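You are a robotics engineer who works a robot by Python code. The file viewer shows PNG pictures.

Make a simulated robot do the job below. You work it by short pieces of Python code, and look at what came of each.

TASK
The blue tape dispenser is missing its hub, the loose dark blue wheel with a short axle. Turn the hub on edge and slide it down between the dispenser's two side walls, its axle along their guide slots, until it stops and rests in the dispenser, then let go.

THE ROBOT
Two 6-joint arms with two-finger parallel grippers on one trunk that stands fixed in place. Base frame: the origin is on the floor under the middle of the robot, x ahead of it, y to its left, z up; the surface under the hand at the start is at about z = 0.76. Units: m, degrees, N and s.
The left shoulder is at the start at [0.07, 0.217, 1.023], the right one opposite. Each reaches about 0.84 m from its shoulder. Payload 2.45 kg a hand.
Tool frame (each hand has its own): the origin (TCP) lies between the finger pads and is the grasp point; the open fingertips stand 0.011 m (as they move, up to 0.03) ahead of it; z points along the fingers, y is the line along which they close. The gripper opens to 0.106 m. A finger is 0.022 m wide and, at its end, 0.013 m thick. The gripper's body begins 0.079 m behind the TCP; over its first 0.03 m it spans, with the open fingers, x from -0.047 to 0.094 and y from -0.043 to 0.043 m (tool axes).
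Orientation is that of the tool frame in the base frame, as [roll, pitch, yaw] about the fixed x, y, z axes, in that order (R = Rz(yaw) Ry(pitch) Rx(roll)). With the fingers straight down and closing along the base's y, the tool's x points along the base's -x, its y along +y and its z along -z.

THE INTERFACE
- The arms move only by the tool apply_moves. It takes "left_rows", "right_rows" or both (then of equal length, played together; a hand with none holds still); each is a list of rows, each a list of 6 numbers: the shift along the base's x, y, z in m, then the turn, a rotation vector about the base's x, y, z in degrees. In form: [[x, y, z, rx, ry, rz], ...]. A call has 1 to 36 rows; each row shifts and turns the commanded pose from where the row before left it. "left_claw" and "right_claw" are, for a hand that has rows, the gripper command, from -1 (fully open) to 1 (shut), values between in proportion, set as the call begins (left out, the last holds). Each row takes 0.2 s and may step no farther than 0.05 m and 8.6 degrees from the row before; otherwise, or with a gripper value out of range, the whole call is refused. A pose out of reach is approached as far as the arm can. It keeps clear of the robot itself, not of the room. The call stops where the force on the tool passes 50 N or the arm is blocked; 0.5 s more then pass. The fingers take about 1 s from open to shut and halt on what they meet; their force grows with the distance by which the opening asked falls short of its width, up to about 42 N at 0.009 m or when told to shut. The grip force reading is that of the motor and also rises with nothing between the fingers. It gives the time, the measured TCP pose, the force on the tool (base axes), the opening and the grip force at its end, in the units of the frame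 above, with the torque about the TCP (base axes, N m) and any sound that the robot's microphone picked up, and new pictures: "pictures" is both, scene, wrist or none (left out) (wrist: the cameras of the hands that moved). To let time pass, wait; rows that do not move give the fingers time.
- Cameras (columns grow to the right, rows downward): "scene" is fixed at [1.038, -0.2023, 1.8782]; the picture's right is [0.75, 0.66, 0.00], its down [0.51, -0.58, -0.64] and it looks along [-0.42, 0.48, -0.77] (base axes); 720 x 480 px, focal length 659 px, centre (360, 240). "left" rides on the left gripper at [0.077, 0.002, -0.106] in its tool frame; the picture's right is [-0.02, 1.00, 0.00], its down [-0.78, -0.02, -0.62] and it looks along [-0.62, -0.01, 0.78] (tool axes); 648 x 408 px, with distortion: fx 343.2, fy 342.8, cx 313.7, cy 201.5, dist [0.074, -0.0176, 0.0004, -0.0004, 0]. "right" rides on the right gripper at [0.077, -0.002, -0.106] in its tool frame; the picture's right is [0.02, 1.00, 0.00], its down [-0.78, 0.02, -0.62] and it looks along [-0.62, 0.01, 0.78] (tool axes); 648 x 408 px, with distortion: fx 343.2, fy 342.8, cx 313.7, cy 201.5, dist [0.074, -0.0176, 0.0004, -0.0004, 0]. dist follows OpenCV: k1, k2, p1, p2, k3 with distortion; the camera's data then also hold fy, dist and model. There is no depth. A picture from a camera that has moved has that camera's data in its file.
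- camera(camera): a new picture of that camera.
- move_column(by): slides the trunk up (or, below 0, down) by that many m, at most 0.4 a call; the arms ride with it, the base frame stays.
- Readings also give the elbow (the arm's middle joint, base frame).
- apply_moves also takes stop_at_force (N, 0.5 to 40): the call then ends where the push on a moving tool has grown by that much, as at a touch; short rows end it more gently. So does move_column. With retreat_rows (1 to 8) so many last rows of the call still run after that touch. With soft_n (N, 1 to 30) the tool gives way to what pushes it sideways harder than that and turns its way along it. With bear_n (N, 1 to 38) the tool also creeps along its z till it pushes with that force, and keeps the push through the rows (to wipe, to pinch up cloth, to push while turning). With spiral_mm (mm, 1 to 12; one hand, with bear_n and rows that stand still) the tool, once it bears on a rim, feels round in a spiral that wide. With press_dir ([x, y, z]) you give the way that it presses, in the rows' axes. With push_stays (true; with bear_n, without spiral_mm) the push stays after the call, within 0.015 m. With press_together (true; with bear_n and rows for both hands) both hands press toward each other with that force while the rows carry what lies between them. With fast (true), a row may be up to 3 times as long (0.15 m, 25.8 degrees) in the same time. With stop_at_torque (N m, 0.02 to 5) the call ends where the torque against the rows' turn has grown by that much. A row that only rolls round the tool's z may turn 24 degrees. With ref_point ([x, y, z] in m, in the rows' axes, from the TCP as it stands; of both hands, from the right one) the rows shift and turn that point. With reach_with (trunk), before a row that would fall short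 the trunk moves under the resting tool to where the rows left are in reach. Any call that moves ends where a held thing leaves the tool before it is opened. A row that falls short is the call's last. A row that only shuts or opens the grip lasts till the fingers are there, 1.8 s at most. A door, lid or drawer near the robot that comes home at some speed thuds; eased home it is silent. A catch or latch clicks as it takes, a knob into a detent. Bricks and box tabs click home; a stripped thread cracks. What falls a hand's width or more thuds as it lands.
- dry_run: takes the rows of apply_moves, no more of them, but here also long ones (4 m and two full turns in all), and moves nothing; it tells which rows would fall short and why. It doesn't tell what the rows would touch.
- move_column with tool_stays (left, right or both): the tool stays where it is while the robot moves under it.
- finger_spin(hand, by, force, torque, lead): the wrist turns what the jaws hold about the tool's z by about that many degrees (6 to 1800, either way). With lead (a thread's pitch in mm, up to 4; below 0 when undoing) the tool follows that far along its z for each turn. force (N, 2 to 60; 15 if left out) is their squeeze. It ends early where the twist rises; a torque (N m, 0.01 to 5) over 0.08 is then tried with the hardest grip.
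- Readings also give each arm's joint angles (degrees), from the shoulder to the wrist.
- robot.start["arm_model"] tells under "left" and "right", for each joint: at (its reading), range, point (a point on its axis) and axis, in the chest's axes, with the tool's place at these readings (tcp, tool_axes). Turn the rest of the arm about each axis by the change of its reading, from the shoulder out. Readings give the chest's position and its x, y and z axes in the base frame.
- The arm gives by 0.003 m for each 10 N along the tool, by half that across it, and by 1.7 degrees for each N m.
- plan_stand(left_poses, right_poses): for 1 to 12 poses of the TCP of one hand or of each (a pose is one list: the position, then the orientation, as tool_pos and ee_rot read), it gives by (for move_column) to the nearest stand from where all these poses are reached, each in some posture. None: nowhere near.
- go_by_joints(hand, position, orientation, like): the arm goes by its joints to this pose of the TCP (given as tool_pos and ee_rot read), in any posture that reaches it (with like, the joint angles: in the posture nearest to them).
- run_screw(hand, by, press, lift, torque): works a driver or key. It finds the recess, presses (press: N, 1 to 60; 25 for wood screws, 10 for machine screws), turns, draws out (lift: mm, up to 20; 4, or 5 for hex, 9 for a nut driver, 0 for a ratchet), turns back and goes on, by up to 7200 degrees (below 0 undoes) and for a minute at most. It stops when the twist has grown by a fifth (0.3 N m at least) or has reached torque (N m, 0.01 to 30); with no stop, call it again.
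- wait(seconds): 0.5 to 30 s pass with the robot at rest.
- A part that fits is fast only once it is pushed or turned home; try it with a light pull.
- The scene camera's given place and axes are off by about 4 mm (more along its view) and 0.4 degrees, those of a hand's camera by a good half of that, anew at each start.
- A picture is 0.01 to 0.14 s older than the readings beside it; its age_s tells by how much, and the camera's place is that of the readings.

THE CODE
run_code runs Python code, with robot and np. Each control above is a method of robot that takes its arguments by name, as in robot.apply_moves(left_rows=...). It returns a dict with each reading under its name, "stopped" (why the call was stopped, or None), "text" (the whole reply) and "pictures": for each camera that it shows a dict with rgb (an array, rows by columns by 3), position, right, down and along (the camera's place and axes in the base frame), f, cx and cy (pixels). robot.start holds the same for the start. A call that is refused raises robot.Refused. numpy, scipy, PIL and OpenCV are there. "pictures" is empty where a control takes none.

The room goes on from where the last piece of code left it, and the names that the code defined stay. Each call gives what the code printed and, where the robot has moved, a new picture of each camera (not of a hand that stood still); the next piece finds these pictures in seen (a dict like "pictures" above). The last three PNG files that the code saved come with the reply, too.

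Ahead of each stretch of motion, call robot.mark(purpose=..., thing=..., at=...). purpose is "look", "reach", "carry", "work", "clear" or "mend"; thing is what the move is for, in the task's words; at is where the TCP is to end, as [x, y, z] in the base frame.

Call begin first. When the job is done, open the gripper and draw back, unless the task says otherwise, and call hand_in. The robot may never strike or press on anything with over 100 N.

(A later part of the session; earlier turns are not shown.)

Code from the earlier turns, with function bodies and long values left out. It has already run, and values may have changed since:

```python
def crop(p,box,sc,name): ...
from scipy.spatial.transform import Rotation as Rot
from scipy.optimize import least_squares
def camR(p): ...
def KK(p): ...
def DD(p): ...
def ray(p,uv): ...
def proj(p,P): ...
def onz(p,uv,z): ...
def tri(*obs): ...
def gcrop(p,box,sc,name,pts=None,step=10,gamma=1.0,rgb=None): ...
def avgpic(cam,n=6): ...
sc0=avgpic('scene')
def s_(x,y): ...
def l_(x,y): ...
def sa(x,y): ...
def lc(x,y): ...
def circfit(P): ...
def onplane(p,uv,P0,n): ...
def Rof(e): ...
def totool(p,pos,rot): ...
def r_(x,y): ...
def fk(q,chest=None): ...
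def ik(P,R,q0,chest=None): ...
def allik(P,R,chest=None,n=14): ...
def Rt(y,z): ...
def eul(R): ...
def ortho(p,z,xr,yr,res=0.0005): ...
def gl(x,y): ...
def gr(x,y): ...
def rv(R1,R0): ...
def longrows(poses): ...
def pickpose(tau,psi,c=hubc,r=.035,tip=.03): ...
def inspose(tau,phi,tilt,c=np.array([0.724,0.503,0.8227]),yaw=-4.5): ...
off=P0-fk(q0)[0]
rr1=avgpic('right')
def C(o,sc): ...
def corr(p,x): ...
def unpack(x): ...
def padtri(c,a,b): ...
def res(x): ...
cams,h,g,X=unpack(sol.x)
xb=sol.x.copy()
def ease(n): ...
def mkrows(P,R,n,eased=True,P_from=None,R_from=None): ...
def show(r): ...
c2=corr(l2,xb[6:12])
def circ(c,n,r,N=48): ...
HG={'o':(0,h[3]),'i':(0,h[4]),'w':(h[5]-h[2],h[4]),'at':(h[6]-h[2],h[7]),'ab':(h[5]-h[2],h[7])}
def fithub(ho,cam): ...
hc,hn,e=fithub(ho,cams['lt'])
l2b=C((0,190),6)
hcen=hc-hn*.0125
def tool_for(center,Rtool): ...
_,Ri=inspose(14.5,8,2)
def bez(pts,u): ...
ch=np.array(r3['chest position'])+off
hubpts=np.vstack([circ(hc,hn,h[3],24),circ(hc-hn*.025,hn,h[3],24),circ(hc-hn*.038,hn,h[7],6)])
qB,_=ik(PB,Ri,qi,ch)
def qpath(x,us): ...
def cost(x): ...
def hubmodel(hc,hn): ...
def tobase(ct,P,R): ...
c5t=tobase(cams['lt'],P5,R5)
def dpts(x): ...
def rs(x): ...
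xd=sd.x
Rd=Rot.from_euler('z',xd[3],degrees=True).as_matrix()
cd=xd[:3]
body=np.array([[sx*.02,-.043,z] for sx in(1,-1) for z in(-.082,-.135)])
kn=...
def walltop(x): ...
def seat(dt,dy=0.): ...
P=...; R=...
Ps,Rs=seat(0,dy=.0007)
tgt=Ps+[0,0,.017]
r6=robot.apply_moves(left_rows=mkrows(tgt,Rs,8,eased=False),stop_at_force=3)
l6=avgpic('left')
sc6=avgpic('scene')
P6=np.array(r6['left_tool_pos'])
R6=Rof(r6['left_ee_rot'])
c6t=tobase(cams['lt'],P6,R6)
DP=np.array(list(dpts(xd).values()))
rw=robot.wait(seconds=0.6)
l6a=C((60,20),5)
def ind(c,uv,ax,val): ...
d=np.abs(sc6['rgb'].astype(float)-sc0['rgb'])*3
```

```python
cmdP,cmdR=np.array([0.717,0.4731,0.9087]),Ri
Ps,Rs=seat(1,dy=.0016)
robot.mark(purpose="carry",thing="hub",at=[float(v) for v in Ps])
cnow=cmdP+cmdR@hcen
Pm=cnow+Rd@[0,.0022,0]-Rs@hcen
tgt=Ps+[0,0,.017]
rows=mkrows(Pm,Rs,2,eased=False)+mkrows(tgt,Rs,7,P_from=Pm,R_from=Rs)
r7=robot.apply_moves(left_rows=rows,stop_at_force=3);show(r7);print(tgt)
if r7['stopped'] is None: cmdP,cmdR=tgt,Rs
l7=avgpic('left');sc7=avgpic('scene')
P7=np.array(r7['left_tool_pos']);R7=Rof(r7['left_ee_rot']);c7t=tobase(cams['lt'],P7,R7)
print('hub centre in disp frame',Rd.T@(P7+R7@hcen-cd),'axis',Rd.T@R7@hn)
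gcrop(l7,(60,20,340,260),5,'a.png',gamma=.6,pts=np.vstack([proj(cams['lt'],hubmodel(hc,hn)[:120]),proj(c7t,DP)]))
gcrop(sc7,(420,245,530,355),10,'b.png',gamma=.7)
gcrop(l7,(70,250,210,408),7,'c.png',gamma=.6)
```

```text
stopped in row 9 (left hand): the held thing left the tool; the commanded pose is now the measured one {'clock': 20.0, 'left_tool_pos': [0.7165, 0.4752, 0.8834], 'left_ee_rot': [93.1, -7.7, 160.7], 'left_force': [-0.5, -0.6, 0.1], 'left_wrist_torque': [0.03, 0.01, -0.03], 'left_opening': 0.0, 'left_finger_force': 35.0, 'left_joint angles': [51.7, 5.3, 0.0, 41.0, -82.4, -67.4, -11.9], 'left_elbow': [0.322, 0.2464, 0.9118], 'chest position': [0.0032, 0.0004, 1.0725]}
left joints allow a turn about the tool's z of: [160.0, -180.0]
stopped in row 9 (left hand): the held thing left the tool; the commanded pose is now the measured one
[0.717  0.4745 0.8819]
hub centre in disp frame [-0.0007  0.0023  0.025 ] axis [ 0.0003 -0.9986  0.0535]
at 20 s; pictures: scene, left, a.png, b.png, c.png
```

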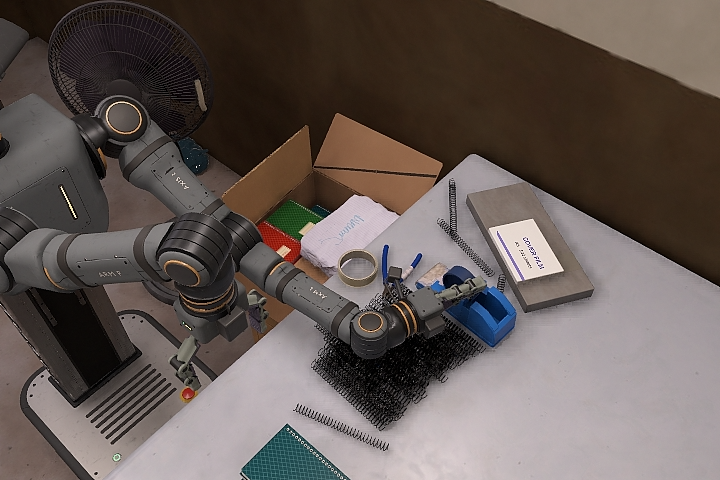

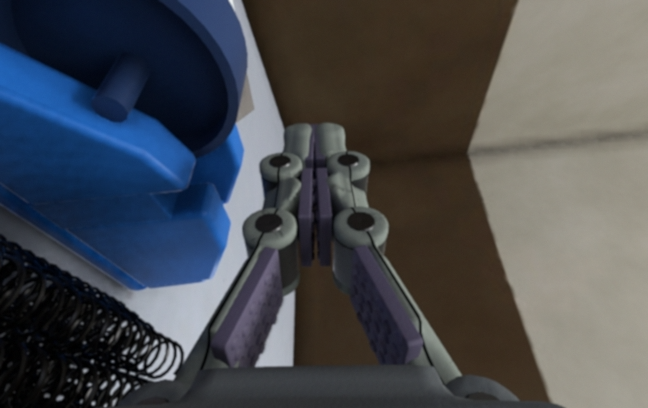

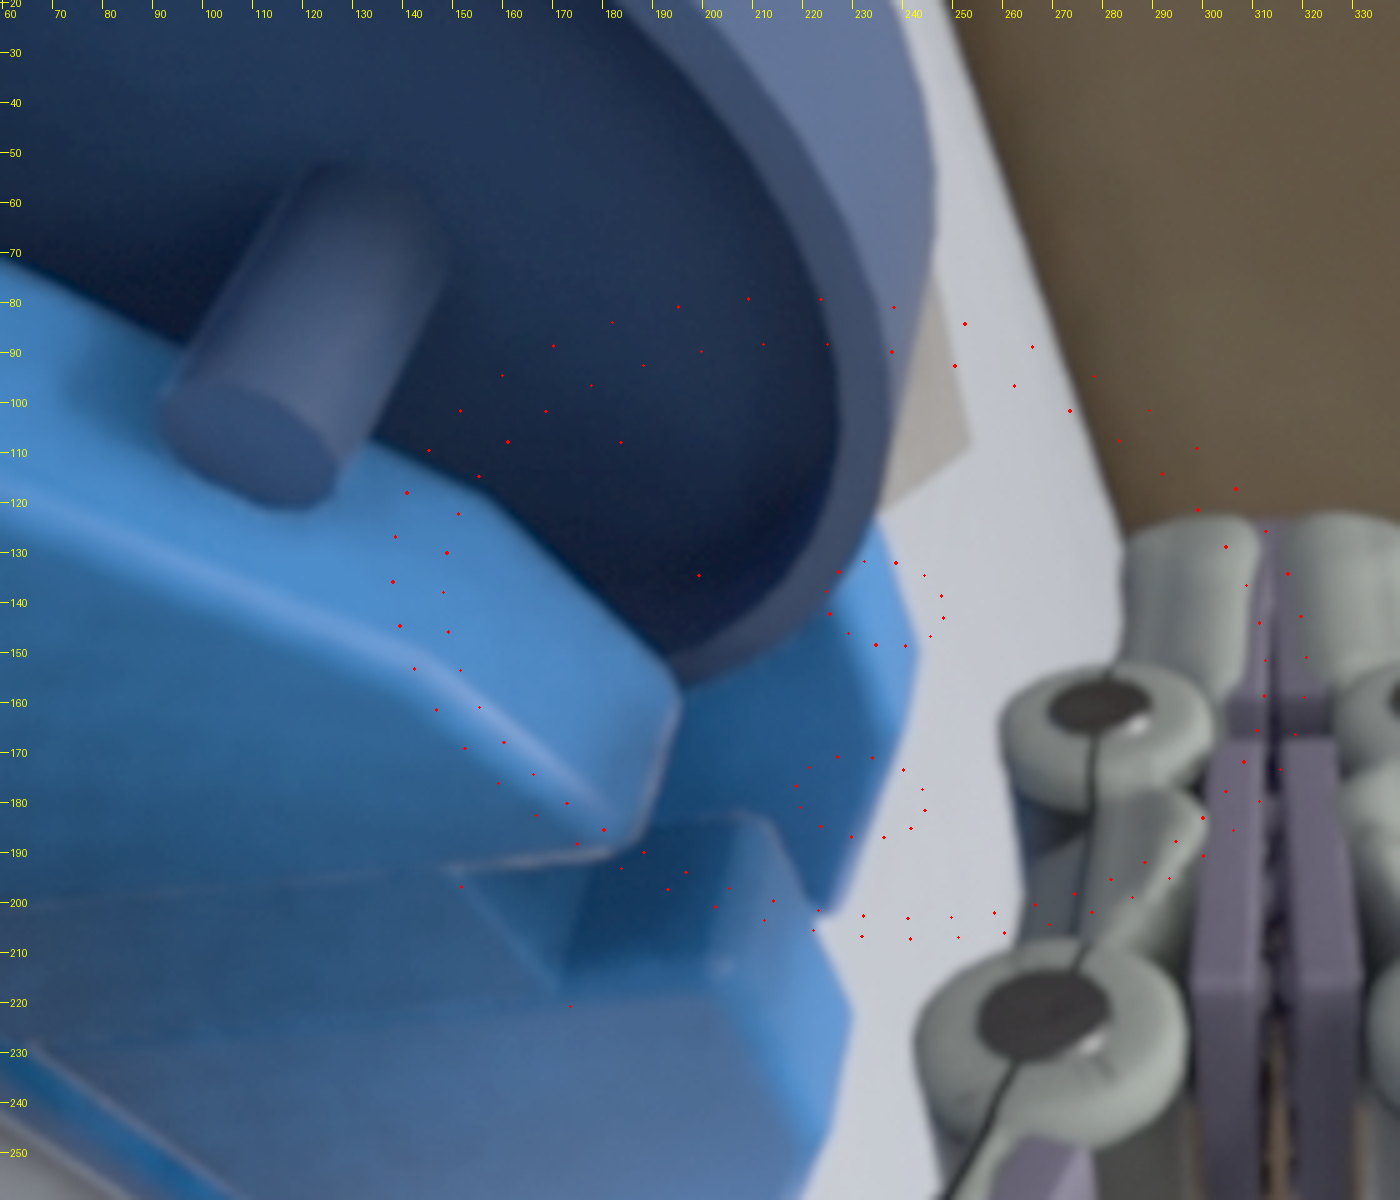

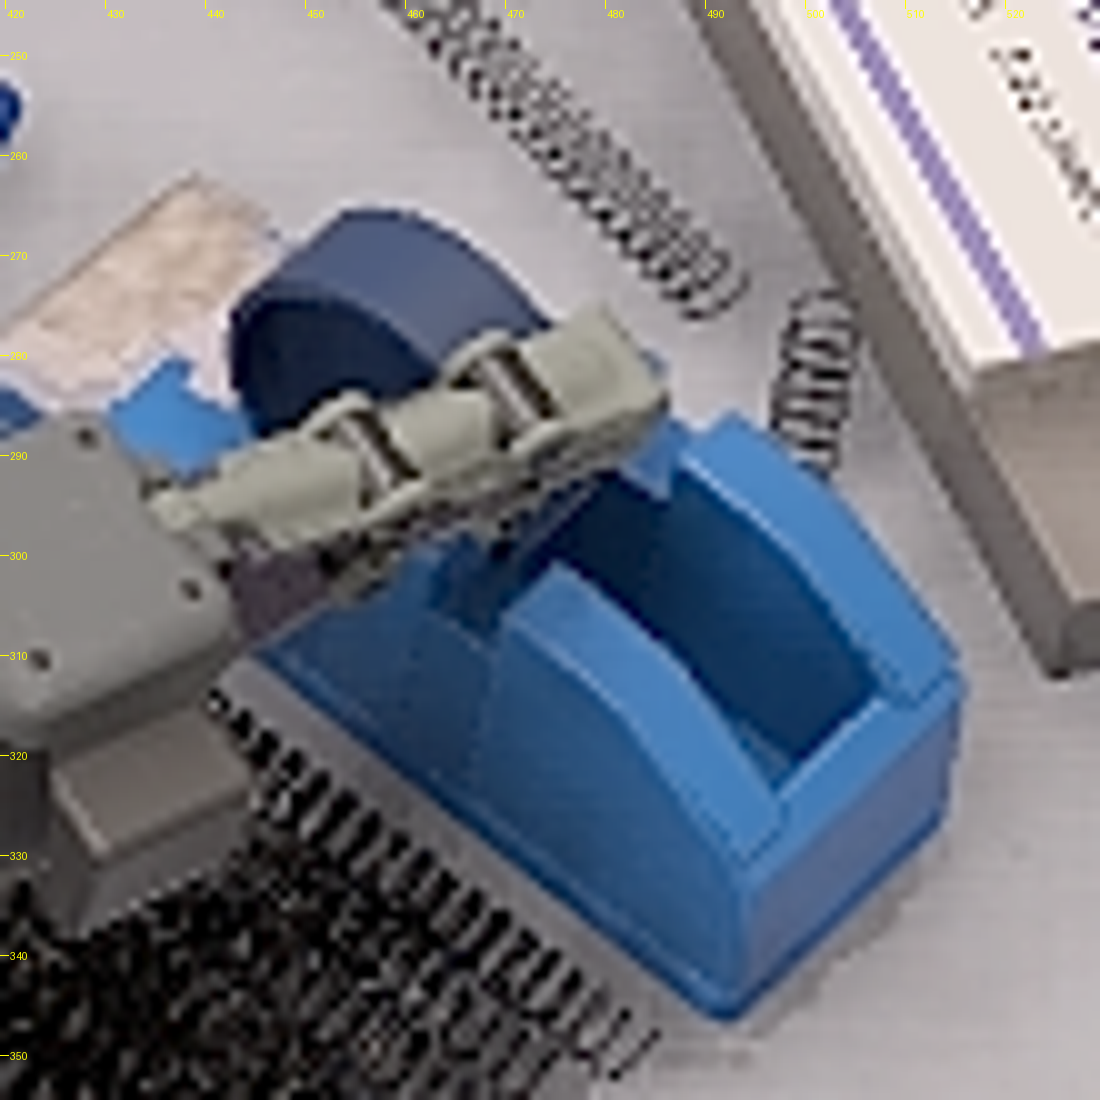

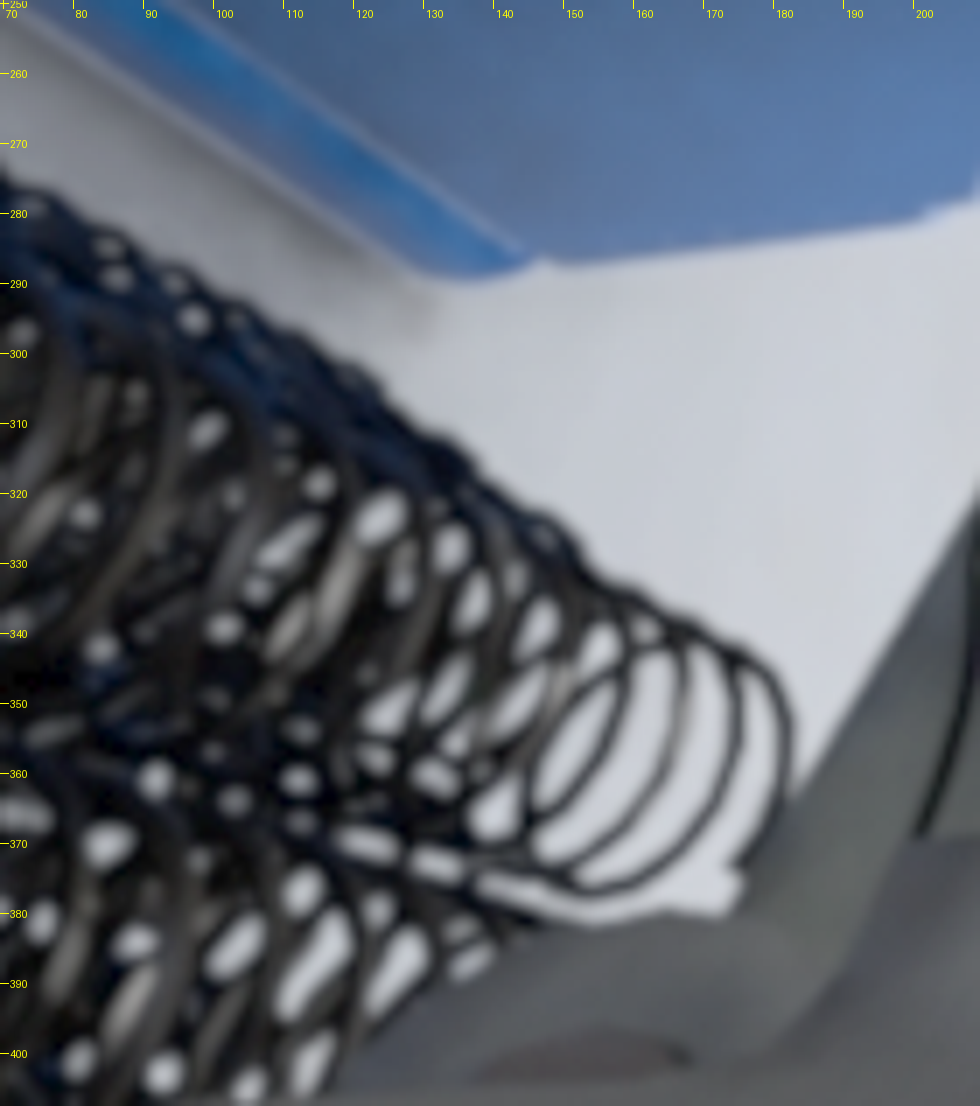

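```python
l7a=C((60,20),5)
ho7=[('o',[l7a(*q) for q in [(692,2),(780,105),(850,230),(888,370),(878,505),(835,600),(760,660),(690,688)]]),
('i',[l7a(*q) for q in [(628,2),(720,100),(800,240),(838,390),(828,510),(780,595),(700,648)]]),
('at',[l7a(*q) for q in [(157,425),(210,383),(290,405),(336,470),(290,512),(210,487)]]),
('far',[l7a(*q) for q in [(893,2),(922,80),(937,190)]])]
HG['far']=(-.025,h[3])
def fithubw(obs,x0):
    def f(x):
        n=Rd@np.array([x[3],-1,x[4]]);n/=np.linalg.norm(n);o=[]
        for cam,k,pts,sg in obs:
            c=cd+Rd@x[:3]+n*(HG[k][0]+.0125);cur=proj(cam,circ(c,n,HG[k][1],720))
            for q in pts:
                i=np.argmin(np.linalg.norm(cur-q,axis=1));t=cur[(i+1)%720]-cur[i-1];t/=np.linalg.norm(t);d=np.array(q)-cur[i];o.append((t[0]*d[1]-t[1]*d[0])/sg)
        return np.array(o)
    s=least_squares(f,x0,x_scale=[1e-3]*3+[.01]*2,diff_step=None);return s.x,np.std(s.fun)
x7,e=fithubw([(c7t,k,p,1.) for k,p in ho7],[-.042,0.0005,.006,0.01,0.01]);print(x7,e)
def hubw(x):
    n=Rd@np.array([x[3],-1,x[4]]);n/=np.linalg.norm(n);return hubmodel(cd+Rd@x[:3]+n*.0125,n)
gcrop(l7,(0,0,300,260),4,'a.png',gamma=.6,pts=proj(c7t,hubw(x7)))
gcrop(sc7,(420,245,530,355),10,'b.png',gamma=.7,pts=proj(cams['s'],hubw(x7))+xd[7:9])
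# dispenser yaw from long edges
for nm,c,pts,z in [('l0 near outer',cams['l0'],[l_(125,130),l_(108,415)],.794),('scene base',cams['s'],[s_(70,335),s_(815,915)],.763),('l2 top',c2,[l2b(920,212),l2b(555,378)],.793),('l2 skirt',c2,[l2b(930,150),l2b(0,462)],.772),('l5 skirt',c5t,[(0,232),(85,282)],.772)]:
    A,B=[onz(c,q,z) for q in pts];print(nm,A,B,np.degrees(np.arctan2(*(B-A)[[1,0]])))
print('coil',tri((c5t,(103.5,349)),(c6t,(127,350)),(c7t,(181.5,354.5))))
```

```text
[-0.0415 -0.0012  0.0033 -0.0119 -0.0022] 0.7129228098452749
l0 near outer [0.588  0.4802 0.794 ] [0.6544 0.475  0.794 ] -4.492363466161236
scene base [0.5946 0.4808 0.763 ] [0.7892 0.4666 0.763 ] -4.162688068268317
l2 top [0.5833 0.4766 0.793 ] [0.6507 0.4776 0.793 ] 0.8866176403484151
l2 skirt [0.6013 0.4856 0.772 ] [0.7797 0.4675 0.772 ] -5.786097171125828
l5 skirt [0.7343 0.4726 0.772 ] [0.7901 0.4683 0.772 ] -4.383980910694426
coil (array([0.7684, 0.4273, 0.8151]), [array([ 0.1, -0.4]), array([ 0.1, -0.2]), array([-0.1,  0.7])])
at 20 s; pictures: a.png, b.png
```

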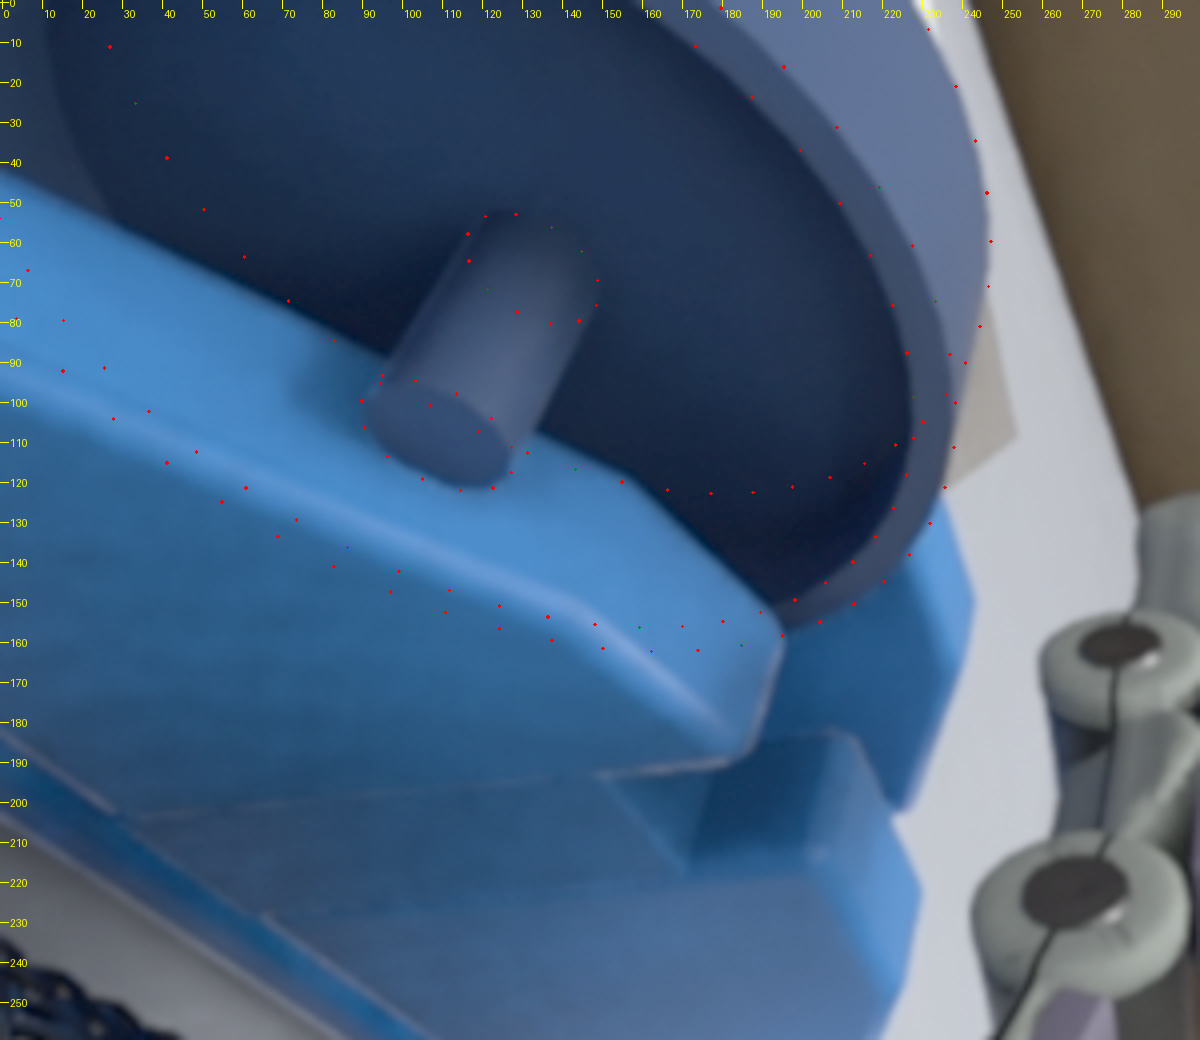

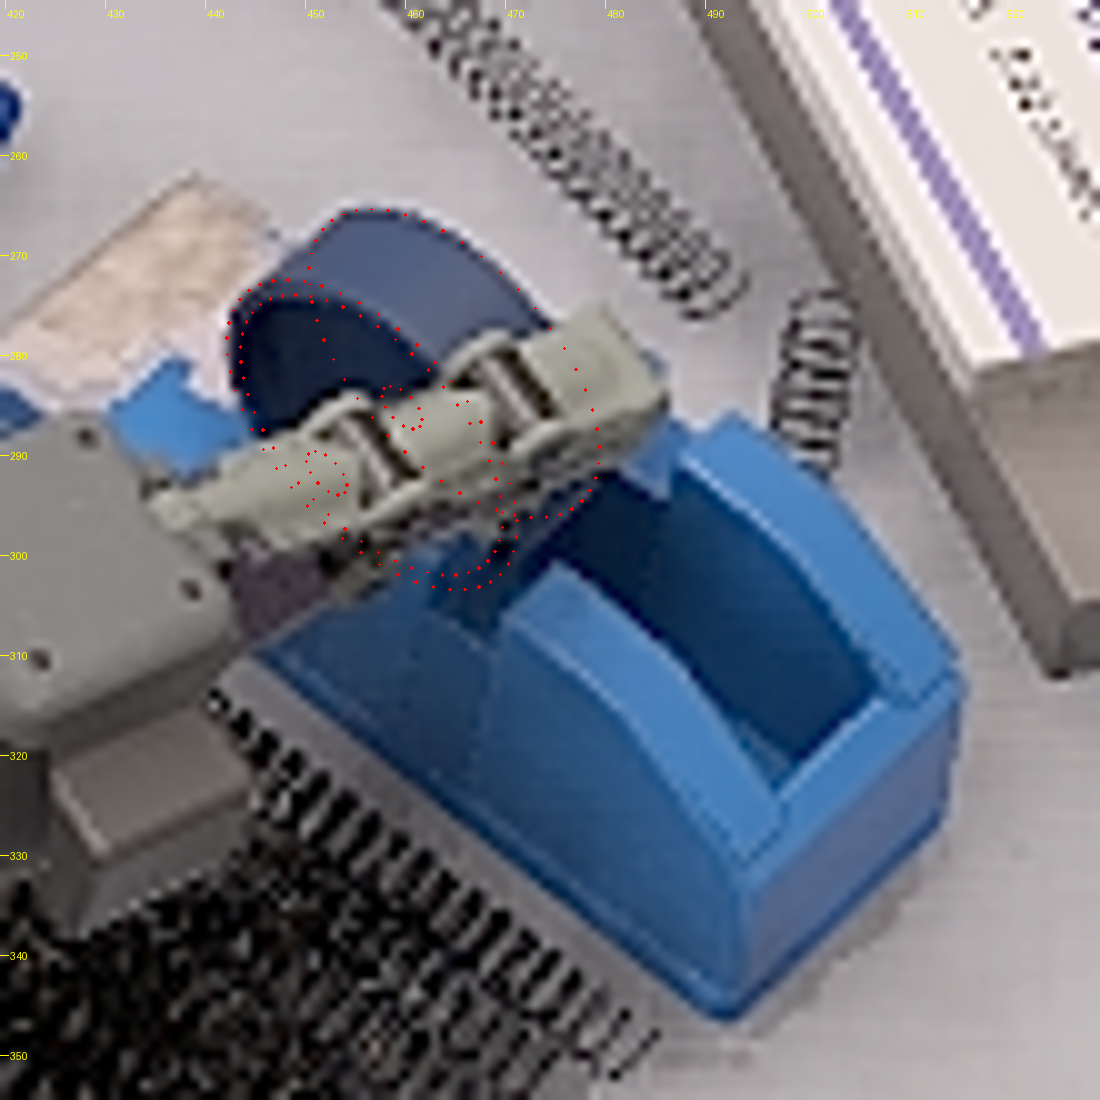

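```python
cmdP,cmdR=P7.copy(),R7.copy()
Rd2=Rot.from_euler('z',-4.3,degrees=True).as_matrix()
be=np.radians(40);ga=np.radians(27)
Rf=Rd2@Rt([0,1,0],[np.sin(be),0,-np.cos(be)])
offf=Rd2@np.array([-.035*np.sin(ga),0,.035*np.cos(ga)])+(0.012-0.029)*Rf[:,2]
hub7=cd+Rd@[x7[0],-.0005,x7[2]]
Pf=hub7+offf;Ppf=Pf+[0,0,.042]
ch=np.array(r7['chest position'])+off;q=np.array(r7['left_joint angles'])
w=rv(Rf,cmdR);print(np.linalg.norm(w),Pf,eul(Rf))
ctrl=[cmdP,cmdP+[-.005,0,.04],Ppf+[.01,-.005,.012],Ppf]
fing=np.array([[x,y,z] for x in(-.012,0,.012) for y in(-.02,0,.02) for z in(-.06,-.03,0)]+[[x,y,.03] for x in(-.011,0,.011) for y in(-.013,0,.013)])
bod=np.array([[x,y,z] for x in(-.047,.025) for y in(-.043,.043) for z in(-.079,-.13)]+[[.1,y,z] for y in(-.02,.02) for z in(-.085,-.13)])
path=[]
for u in ease(15):
    R=Rot.from_rotvec(w*u,degrees=True).as_matrix()@cmdR;P=bez(ctrl,u);path.append((P,R))
    q,e=ik(P,R,q,ch);print(np.round(q),round(e,4),P.round(3),(P+fing@R.T)[:,2].min().round(3),(P+bod@R.T)[:,2].min().round(3),fk(q,ch)[2][3].round(3))
trow=longrows(path)
Pseat=cd+[0,0,h[7]]+offf
print(robot.dry_run(left_rows=trow+longrows([(Ppf,Rf),(Pf,Rf),(Pf+[0,0,.022],Rf),(Pseat+[0,0,.02],Rf),(Pseat,Rf),(Pseat+[-.05,0,.08],Rf)]))['text'])
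print(ik(Pseat,Rf,q,ch))
```

```text
93.8006121178085 [0.6525 0.5107 0.8705] [180.   40.  175.7]
[ 52.   5.   0.  41. -82. -67. -12.] 0.0 [0.716 0.475 0.883] 0.862 0.839 [0.324 0.246 0.91 ]
[ 51.   6.   0.  46. -77. -68. -15.] 0.0 [0.716 0.475 0.888] 0.867 0.849 [0.321 0.248 0.905]
[ 50.   6.   0.  51. -70. -68. -19.] 0.0 [0.714 0.476 0.893] 0.873 0.863 [0.318 0.251 0.901]
[ 49.   7.   0.  56. -62. -70. -23.] 0.0 [0.711 0.477 0.899] 0.879 0.878 [0.315 0.257 0.899]
[ 48.   9.   0.  61. -53. -72. -26.] 0.0 [0.708 0.479 0.905] 0.881 0.89 [0.312 0.265 0.897]
[ 48.  11.   0.  66. -44. -75. -28.] 0.0 [0.703 0.482 0.909] 0.883 0.902 [0.31  0.277 0.897]
[ 48.  14.   0.  70. -34. -79. -30.] 0.0 [0.697 0.485 0.913] 0.885 0.914 [0.306 0.292 0.898]
[ 47.  18.   0.  74. -23. -82. -29.] 0.0 [0.69  0.489 0.916] 0.886 0.924 [0.302 0.311 0.901]
[ 47.  22.   0.  76. -12. -85. -28.] 0.0 [0.683 0.493 0.918] 0.886 0.926 [0.295 0.331 0.905]
[ 47.  27.   0.  78.  -1. -87. -25.] 0.0 [0.676 0.497 0.919] 0.886 0.927 [0.287 0.353 0.91 ]
[ 46.  31.   0.  78.  10. -88. -22.] 0.0 [0.669 0.501 0.919] 0.885 0.926 [0.277 0.374 0.916]
[ 45.  36.   0.  78.  20. -87. -20.] 0.0 [0.664 0.504 0.918] 0.885 0.924 [0.266 0.393 0.922]
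[ 44.  39.   0.  77.  30. -86. -18.] 0.0 [0.659 0.507 0.917] 0.884 0.922 [0.255 0.408 0.927]
[ 44.  42.   0.  76.  38. -84. -17.] 0.0 [0.656 0.509 0.915] 0.883 0.919 [0.246 0.42  0.932]
[ 43.  45.   0.  74.  44. -83. -16.] 0.0 [0.654 0.51  0.914] 0.883 0.916 [0.24  0.428 0.936]
[ 43.  46.   0.  73.  49. -81. -16.] 0.0 [0.652 0.511 0.912] 0.882 0.913 [0.235 0.433 0.939]
every row is in reach
(array([ 48.938 ,  37.9514,   0.    ,  59.3604,  41.699 , -75.7216, -22.9308]), np.float64(4.173517740145914e-16))
at 20 s; pictures: scene
```

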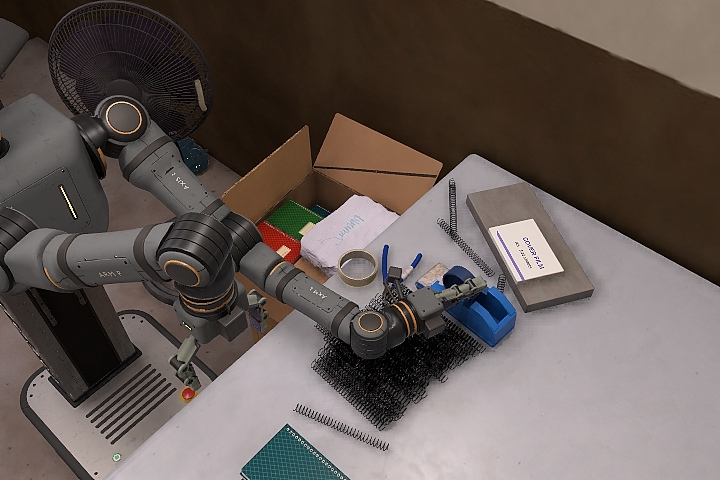

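```python
robot.mark(purpose="mend",thing="hub",at=[float(v) for v in Pf])
r8=robot.apply_moves(left_rows=trow);show(r8);cmdP,cmdR=Ppf,Rf;print(Ppf)
l8=avgpic('left');sc8=avgpic('scene')
P8=np.array(r8['left_tool_pos']);R8=Rof(r8['left_ee_rot']);c8t=tobase(cams['lt'],P8,R8);c8=corr(l8,xb[6:12])
print(c8t['position']-c8['position'],rv(camR(c8t),camR(c8)))
gcrop(l8,(190,0,440,180),5,'a.png',gamma=.6,pts=np.vstack([proj(c8t,hubw(x7)),proj(c8t,DP)]))
gcrop(sc8,(420,245,530,355),10,'b.png',gamma=.7,pts=proj(cams['s'],hubw(x7))+xd[7:9])
```

```text
None {'clock': 23.6, 'left_tool_pos': [0.6541, 0.5106, 0.913], 'left_ee_rot': [179.9, 39.8, 175.9], 'left_force': [0.2, -0.2, 0.0], 'left_wrist_torque': [-0.01, 0.0, -0.01], 'left_opening': 0.0, 'left_finger_force': 34.6, 'left_joint angles': [43.4, 45.5, 0.0, 72.6, 48.5, -81.9, -16.2], 'left_elbow': [0.2369, 0.428, 0.944], 'chest position': [0.003, 0.0009, 1.0726]}
left joints allow a turn about the tool's z of: [150.0, -180.0]
[0.6525 0.5107 0.9125]
[-0.0004 -0.0002 -0.0007] [-0.1462  0.1548  0.168 ]
at 24 s; pictures: scene, left, a.png, b.png
```

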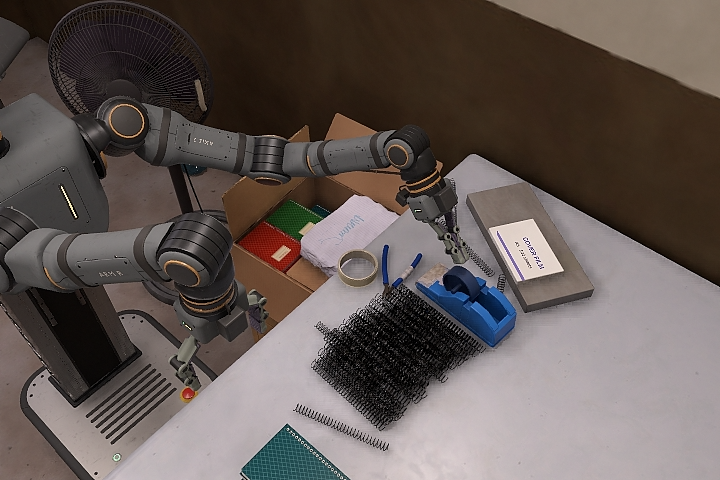

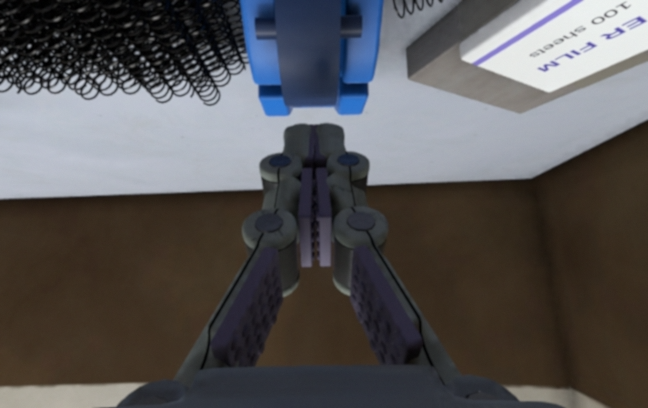

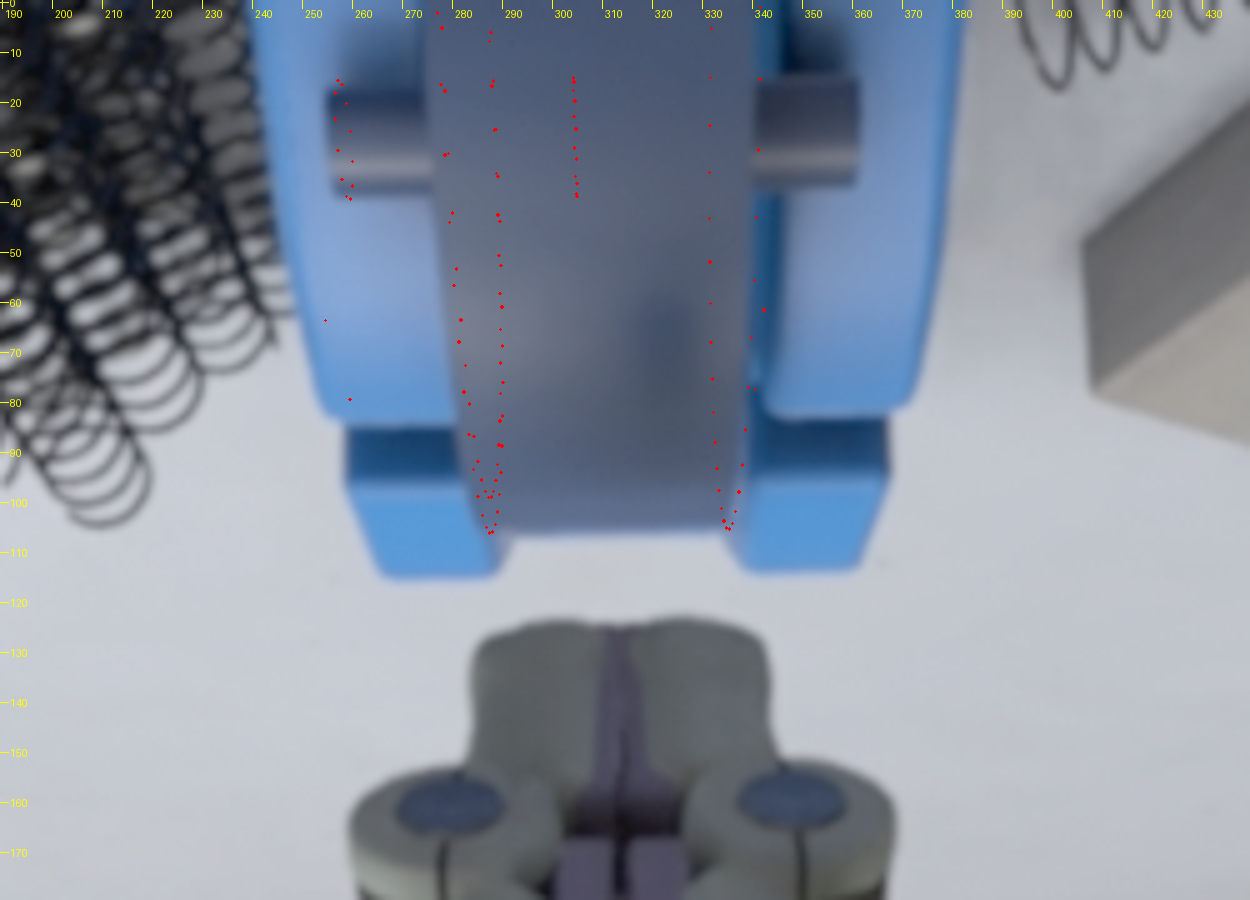

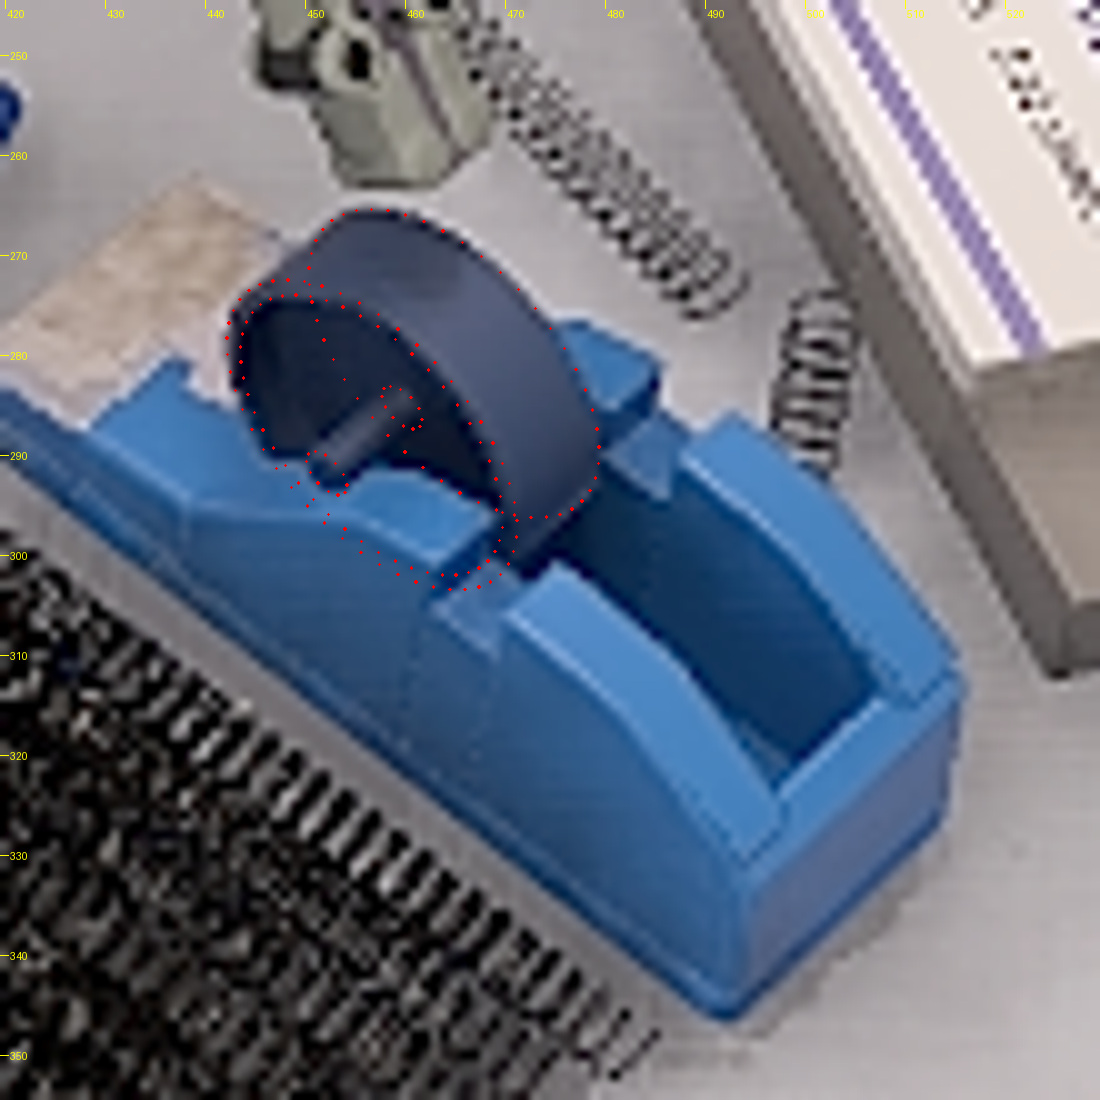

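```python
l8a=C((190,0),5)
Rd=Rd2
print('front edge',[ind(c8t,l8a(*q),0,-.009) for q in [(320,412),(915,400),(762,412)]])
print('rear edge',[ind(c8t,l8a(*q),0,.009) for q in [(343,485),(892,475),(752,478)]])
print('crest',[ind(c8t,l8a(*q),2,.0125) for q in [(378,575),(502,572),(740,568),(862,568)]])
print('slope',[ind(c8t,l8a(*q),0,-.047) for q in [(250,5),(966,5),(783,5)]])
print('axle',[ind(c8t,l8a(*q),0,-.0455) for q in [(328,140),(861,130)]])
print('hubtop',[ind(c8t,l8a(*q),0,-.025) for q in [(487,535),(728,530)]])
print('hubfront',[ind(c8t,l8a(*q),0,-.071) for q in [(430,140),(754,130)]])
print('tip',Rd.T@(P8+R8@[0,0,.02]-cd),Rd.T@R8[:,1],'cmd',Rd.T@(cmdP+cmdR@[0,0,.02]-cd))
```

```text
front edge [array([-0.009 , -0.0351,  0.0123]), array([-0.009 ,  0.034 ,  0.0124]), array([-0.009 ,  0.0163,  0.0134])]
rear edge [array([ 0.009 , -0.0355,  0.0115]), array([0.009 , 0.0341, 0.0118]), array([0.009 , 0.0164, 0.0117])]
crest [array([ 0.0318, -0.0345,  0.0125]), array([ 0.0316, -0.0171,  0.0125]), array([0.0319, 0.0162, 0.0125]), array([0.0328, 0.0333, 0.0125])]
slope [array([-0.047 , -0.0349, -0.007 ]), array([-0.047 ,  0.0335, -0.0052]), array([-0.047 ,  0.0161, -0.0059])]
axle [array([-0.0455, -0.0276,  0.0063]), array([-0.0455,  0.0233,  0.0065])]
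hubtop [array([-0.025 , -0.0144,  0.0364]), array([-0.025 ,  0.0108,  0.0364])]
hubfront [array([-0.071 , -0.0149,  0.0268]), array([-0.071 ,  0.0107,  0.0266])]
tip [-0.0539 -0.0006  0.0747] [-0.0046  1.      0.0013] cmd [-0.0554 -0.0008  0.0742]
at 24 s; pictures: none, as the robot has not moved
```

```python
Pf2=Pf+Rd@[-.0005,0,-.0005]
robot.mark(purpose="mend",thing="hub",at=[float(v) for v in Pf2])
r9=robot.apply_moves(left_rows=mkrows(Pf2,Rf,9),left_claw=0.15,stop_at_force=5);show(r9);print(Pf2)
if r9['stopped'] is None and r9['left_opening']>.04:
    cmdP,cmdR=Pf2,Rf
    r9=robot.apply_moves(left_rows=[[0]*6]*2,left_claw=1);show(r9)
l9=avgpic('left');sc9=avgpic('scene')
P9=np.array(r9['left_tool_pos']);R9=Rof(r9['left_ee_rot']);c9t=tobase(cams['lt'],P9,R9)
x9=np.array([x7[0],-.0006,x7[2],0,0])
gcrop(l9,(190,20,440,220),5,'a.png',gamma=.6,pts=np.vstack([proj(c9t,hubw(x9)),proj(c9t,DP)]))
gcrop(sc9,(420,245,530,355),10,'b.png',gamma=.7,pts=proj(cams['s'],hubw(x9))+xd[7:9])
```

```text
None {'clock': 26.4, 'left_tool_pos': [0.6516, 0.5108, 0.8702], 'left_ee_rot': [179.7, 39.8, 175.8], 'left_force': [0.5, -0.6, 0.0], 'left_wrist_torque': [0.0, -0.01, 0.02], 'left_opening': 0.0453, 'left_finger_force': 0.1, 'left_joint angles': [37.7, 45.7, 0.0, 72.7, 49.9, -76.4, -16.7], 'left_elbow': [0.2211, 0.4321, 0.9264], 'chest position': [0.0029, 0.001, 1.0726]}
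left joints allow a turn about the tool's z of: [150.0, -190.0]
[0.652  0.5107 0.87  ]
None {'clock': 27.6, 'left_tool_pos': [0.654, 0.5099, 0.8708], 'left_ee_rot': [179.8, 39.6, 175.7], 'left_force': [-0.6, 0.2, 1.4], 'left_mean force': [-0.32, 0.13, 0.23], 'left_wrist_torque': [0.02, 0.03, 0.03], 'left_opening': 0.0256, 'left_finger_force': 42.0, 'left_joint angles': [38.0, 45.5, 0.0, 72.6, 49.7, -76.7, -16.6], 'left_elbow': [0.2217, 0.4297, 0.9267], 'chest position': [0.0027, 0.001, 1.0726]}
left joints allow a turn about the tool's z of: [150.0, -190.0]
at 28 s; pictures: scene, left, a.png, b.png
```

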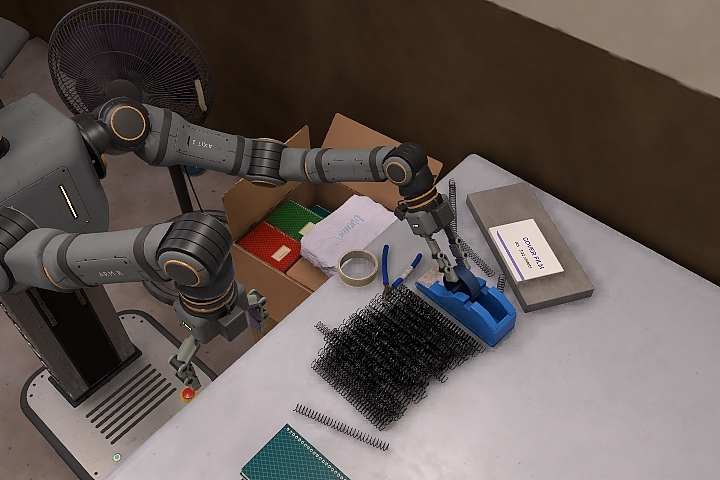

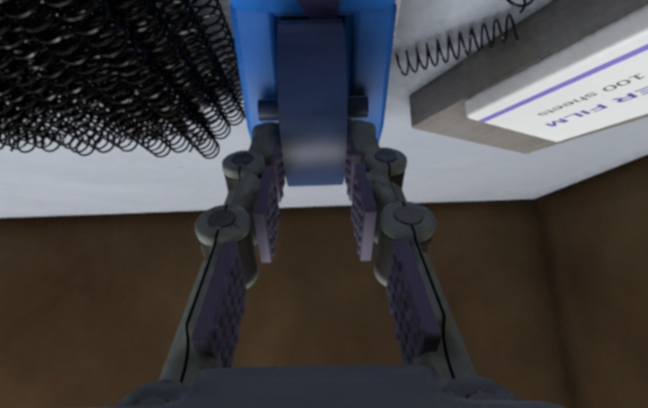

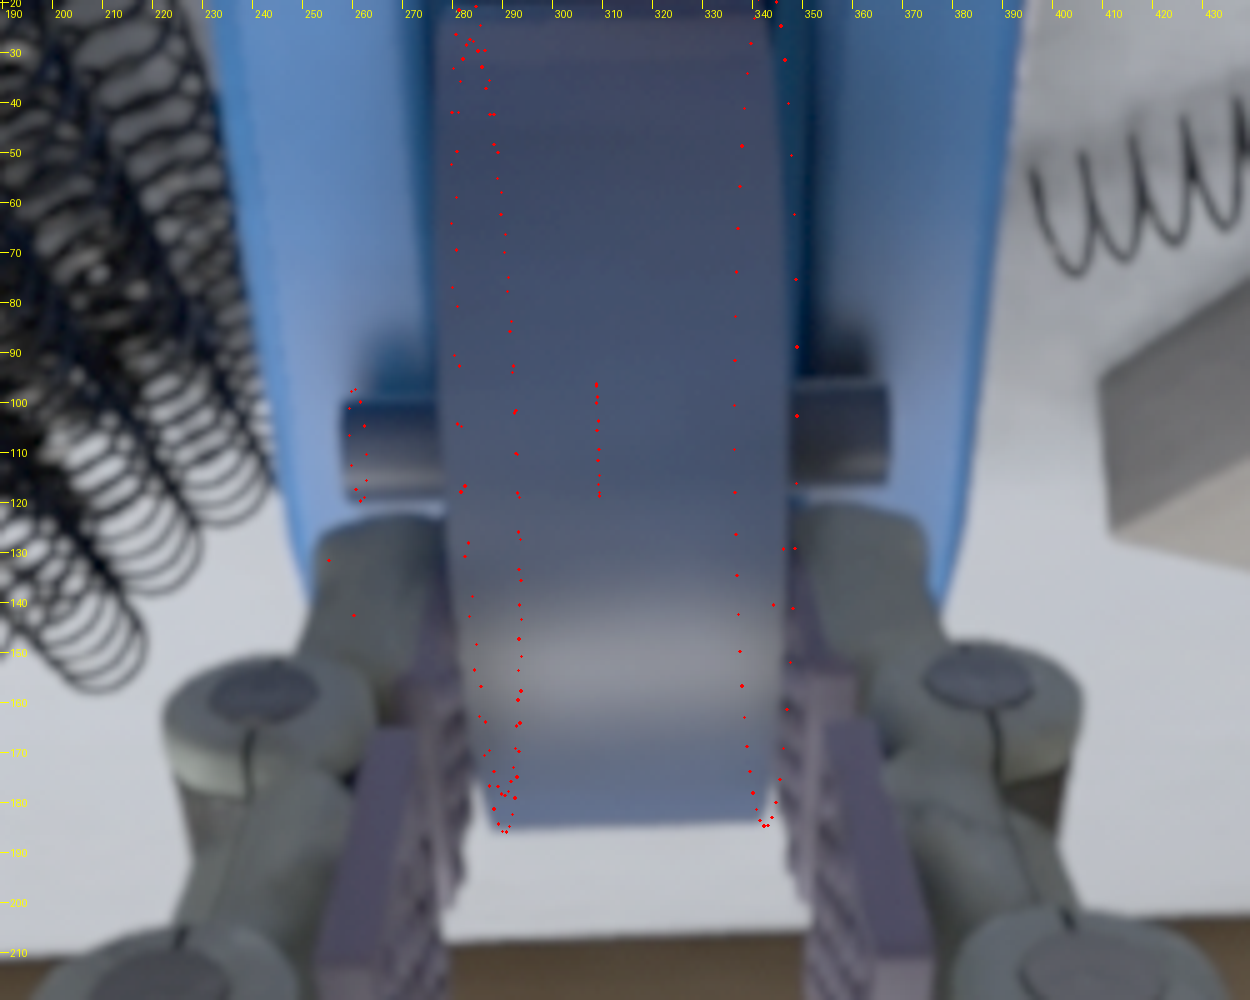

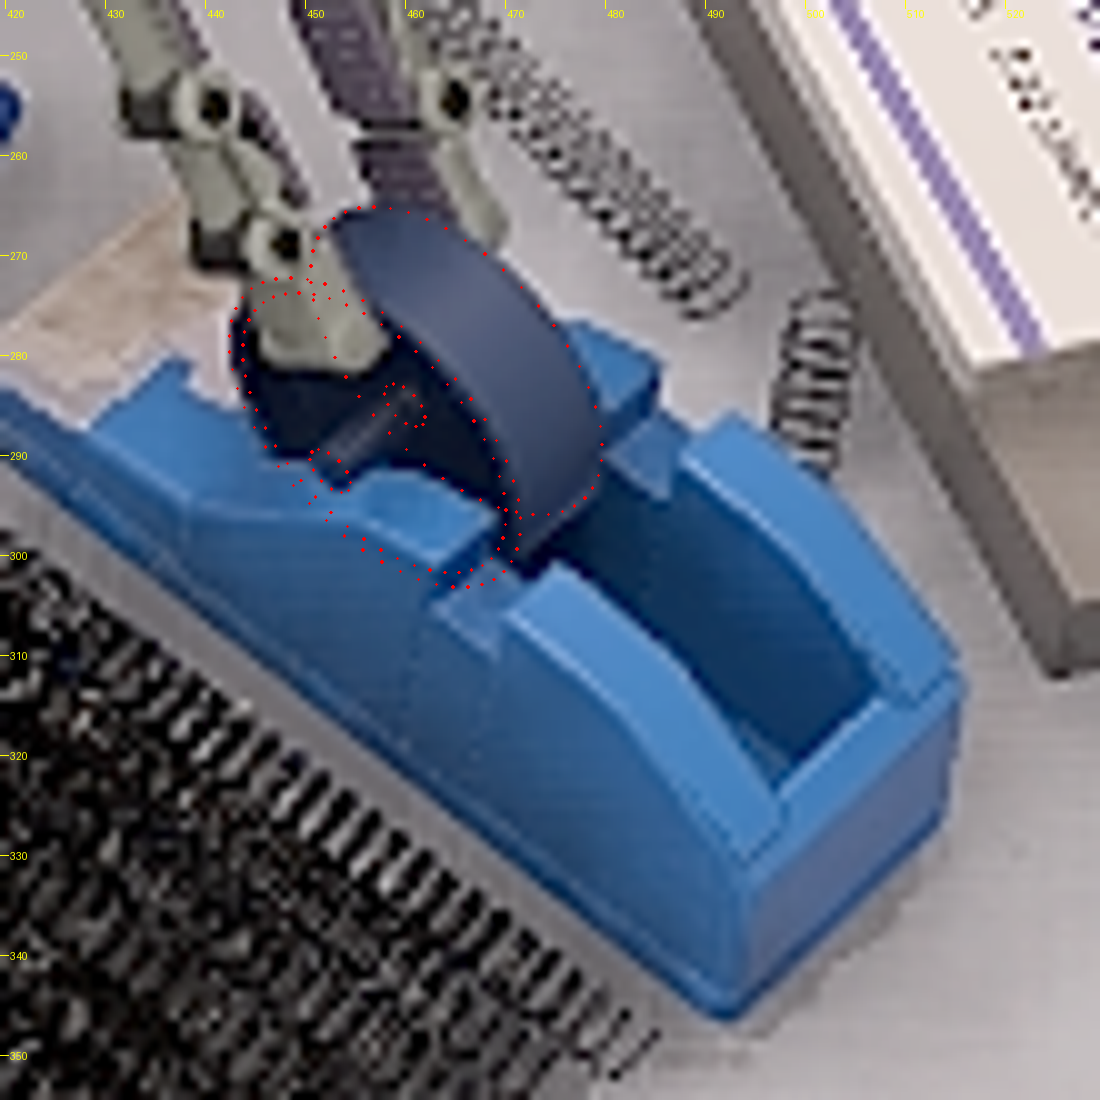

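```python
ctrl=[cmdP+Rd@np.array(v) for v in ([0,0,0],[.001,0,.03],[.026,0,.029],[.0415,0,.023])]
path=[(bez(ctrl,u),Rf) for u in ease(10)]
robot.mark(purpose="mend",thing="hub",at=[float(v) for v in ctrl[-1]])
r10=robot.apply_moves(left_rows=longrows(path),stop_at_force=6);show(r10);print(ctrl[-1])
if r10['stopped'] is None: cmdP=ctrl[-1]
l10=avgpic('left');sc10=avgpic('scene')
P10=np.array(r10['left_tool_pos']);R10=Rof(r10['left_ee_rot']);c10t=tobase(cams['lt'],P10,R10)
x10=np.array([0,-.0006,x7[2]+.023,0,0])
print(Rd.T@(P10-P9),Rd.T@(l10['position']-l9['position']))
gcrop(l10,(190,0,440,200),5,'a.png',gamma=.6,pts=np.vstack([proj(c10t,hubw(x10)),proj(c10t,DP)]))
gcrop(sc10,(420,245,530,355),10,'b.png',gamma=.6,pts=proj(cams['s'],hubw(x10))+xd[7:9])
```

```text
None {'clock': 30.5, 'left_tool_pos': [0.6931, 0.5079, 0.8956], 'left_ee_rot': [179.9, 39.6, 175.8], 'left_force': [0.5, -0.8, -0.5], 'left_wrist_torque': [0.0, -0.01, -0.02], 'left_opening': 0.0256, 'left_finger_force': 41.4, 'left_joint angles': [51.6, 38.1, 0.0, 60.0, 40.6, -78.8, -22.2], 'left_elbow': [0.2706, 0.4016, 0.9512], 'chest position': [0.0032, 0.001, 1.0726]}
left joints allow a turn about the tool's z of: [150.0, -190.0]
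[0.6934 0.5076 0.893 ]
[0.0391 0.0009 0.0248] [0.0394 0.0004 0.0238]
at 31 s; pictures: scene, left, a.png, b.png
```

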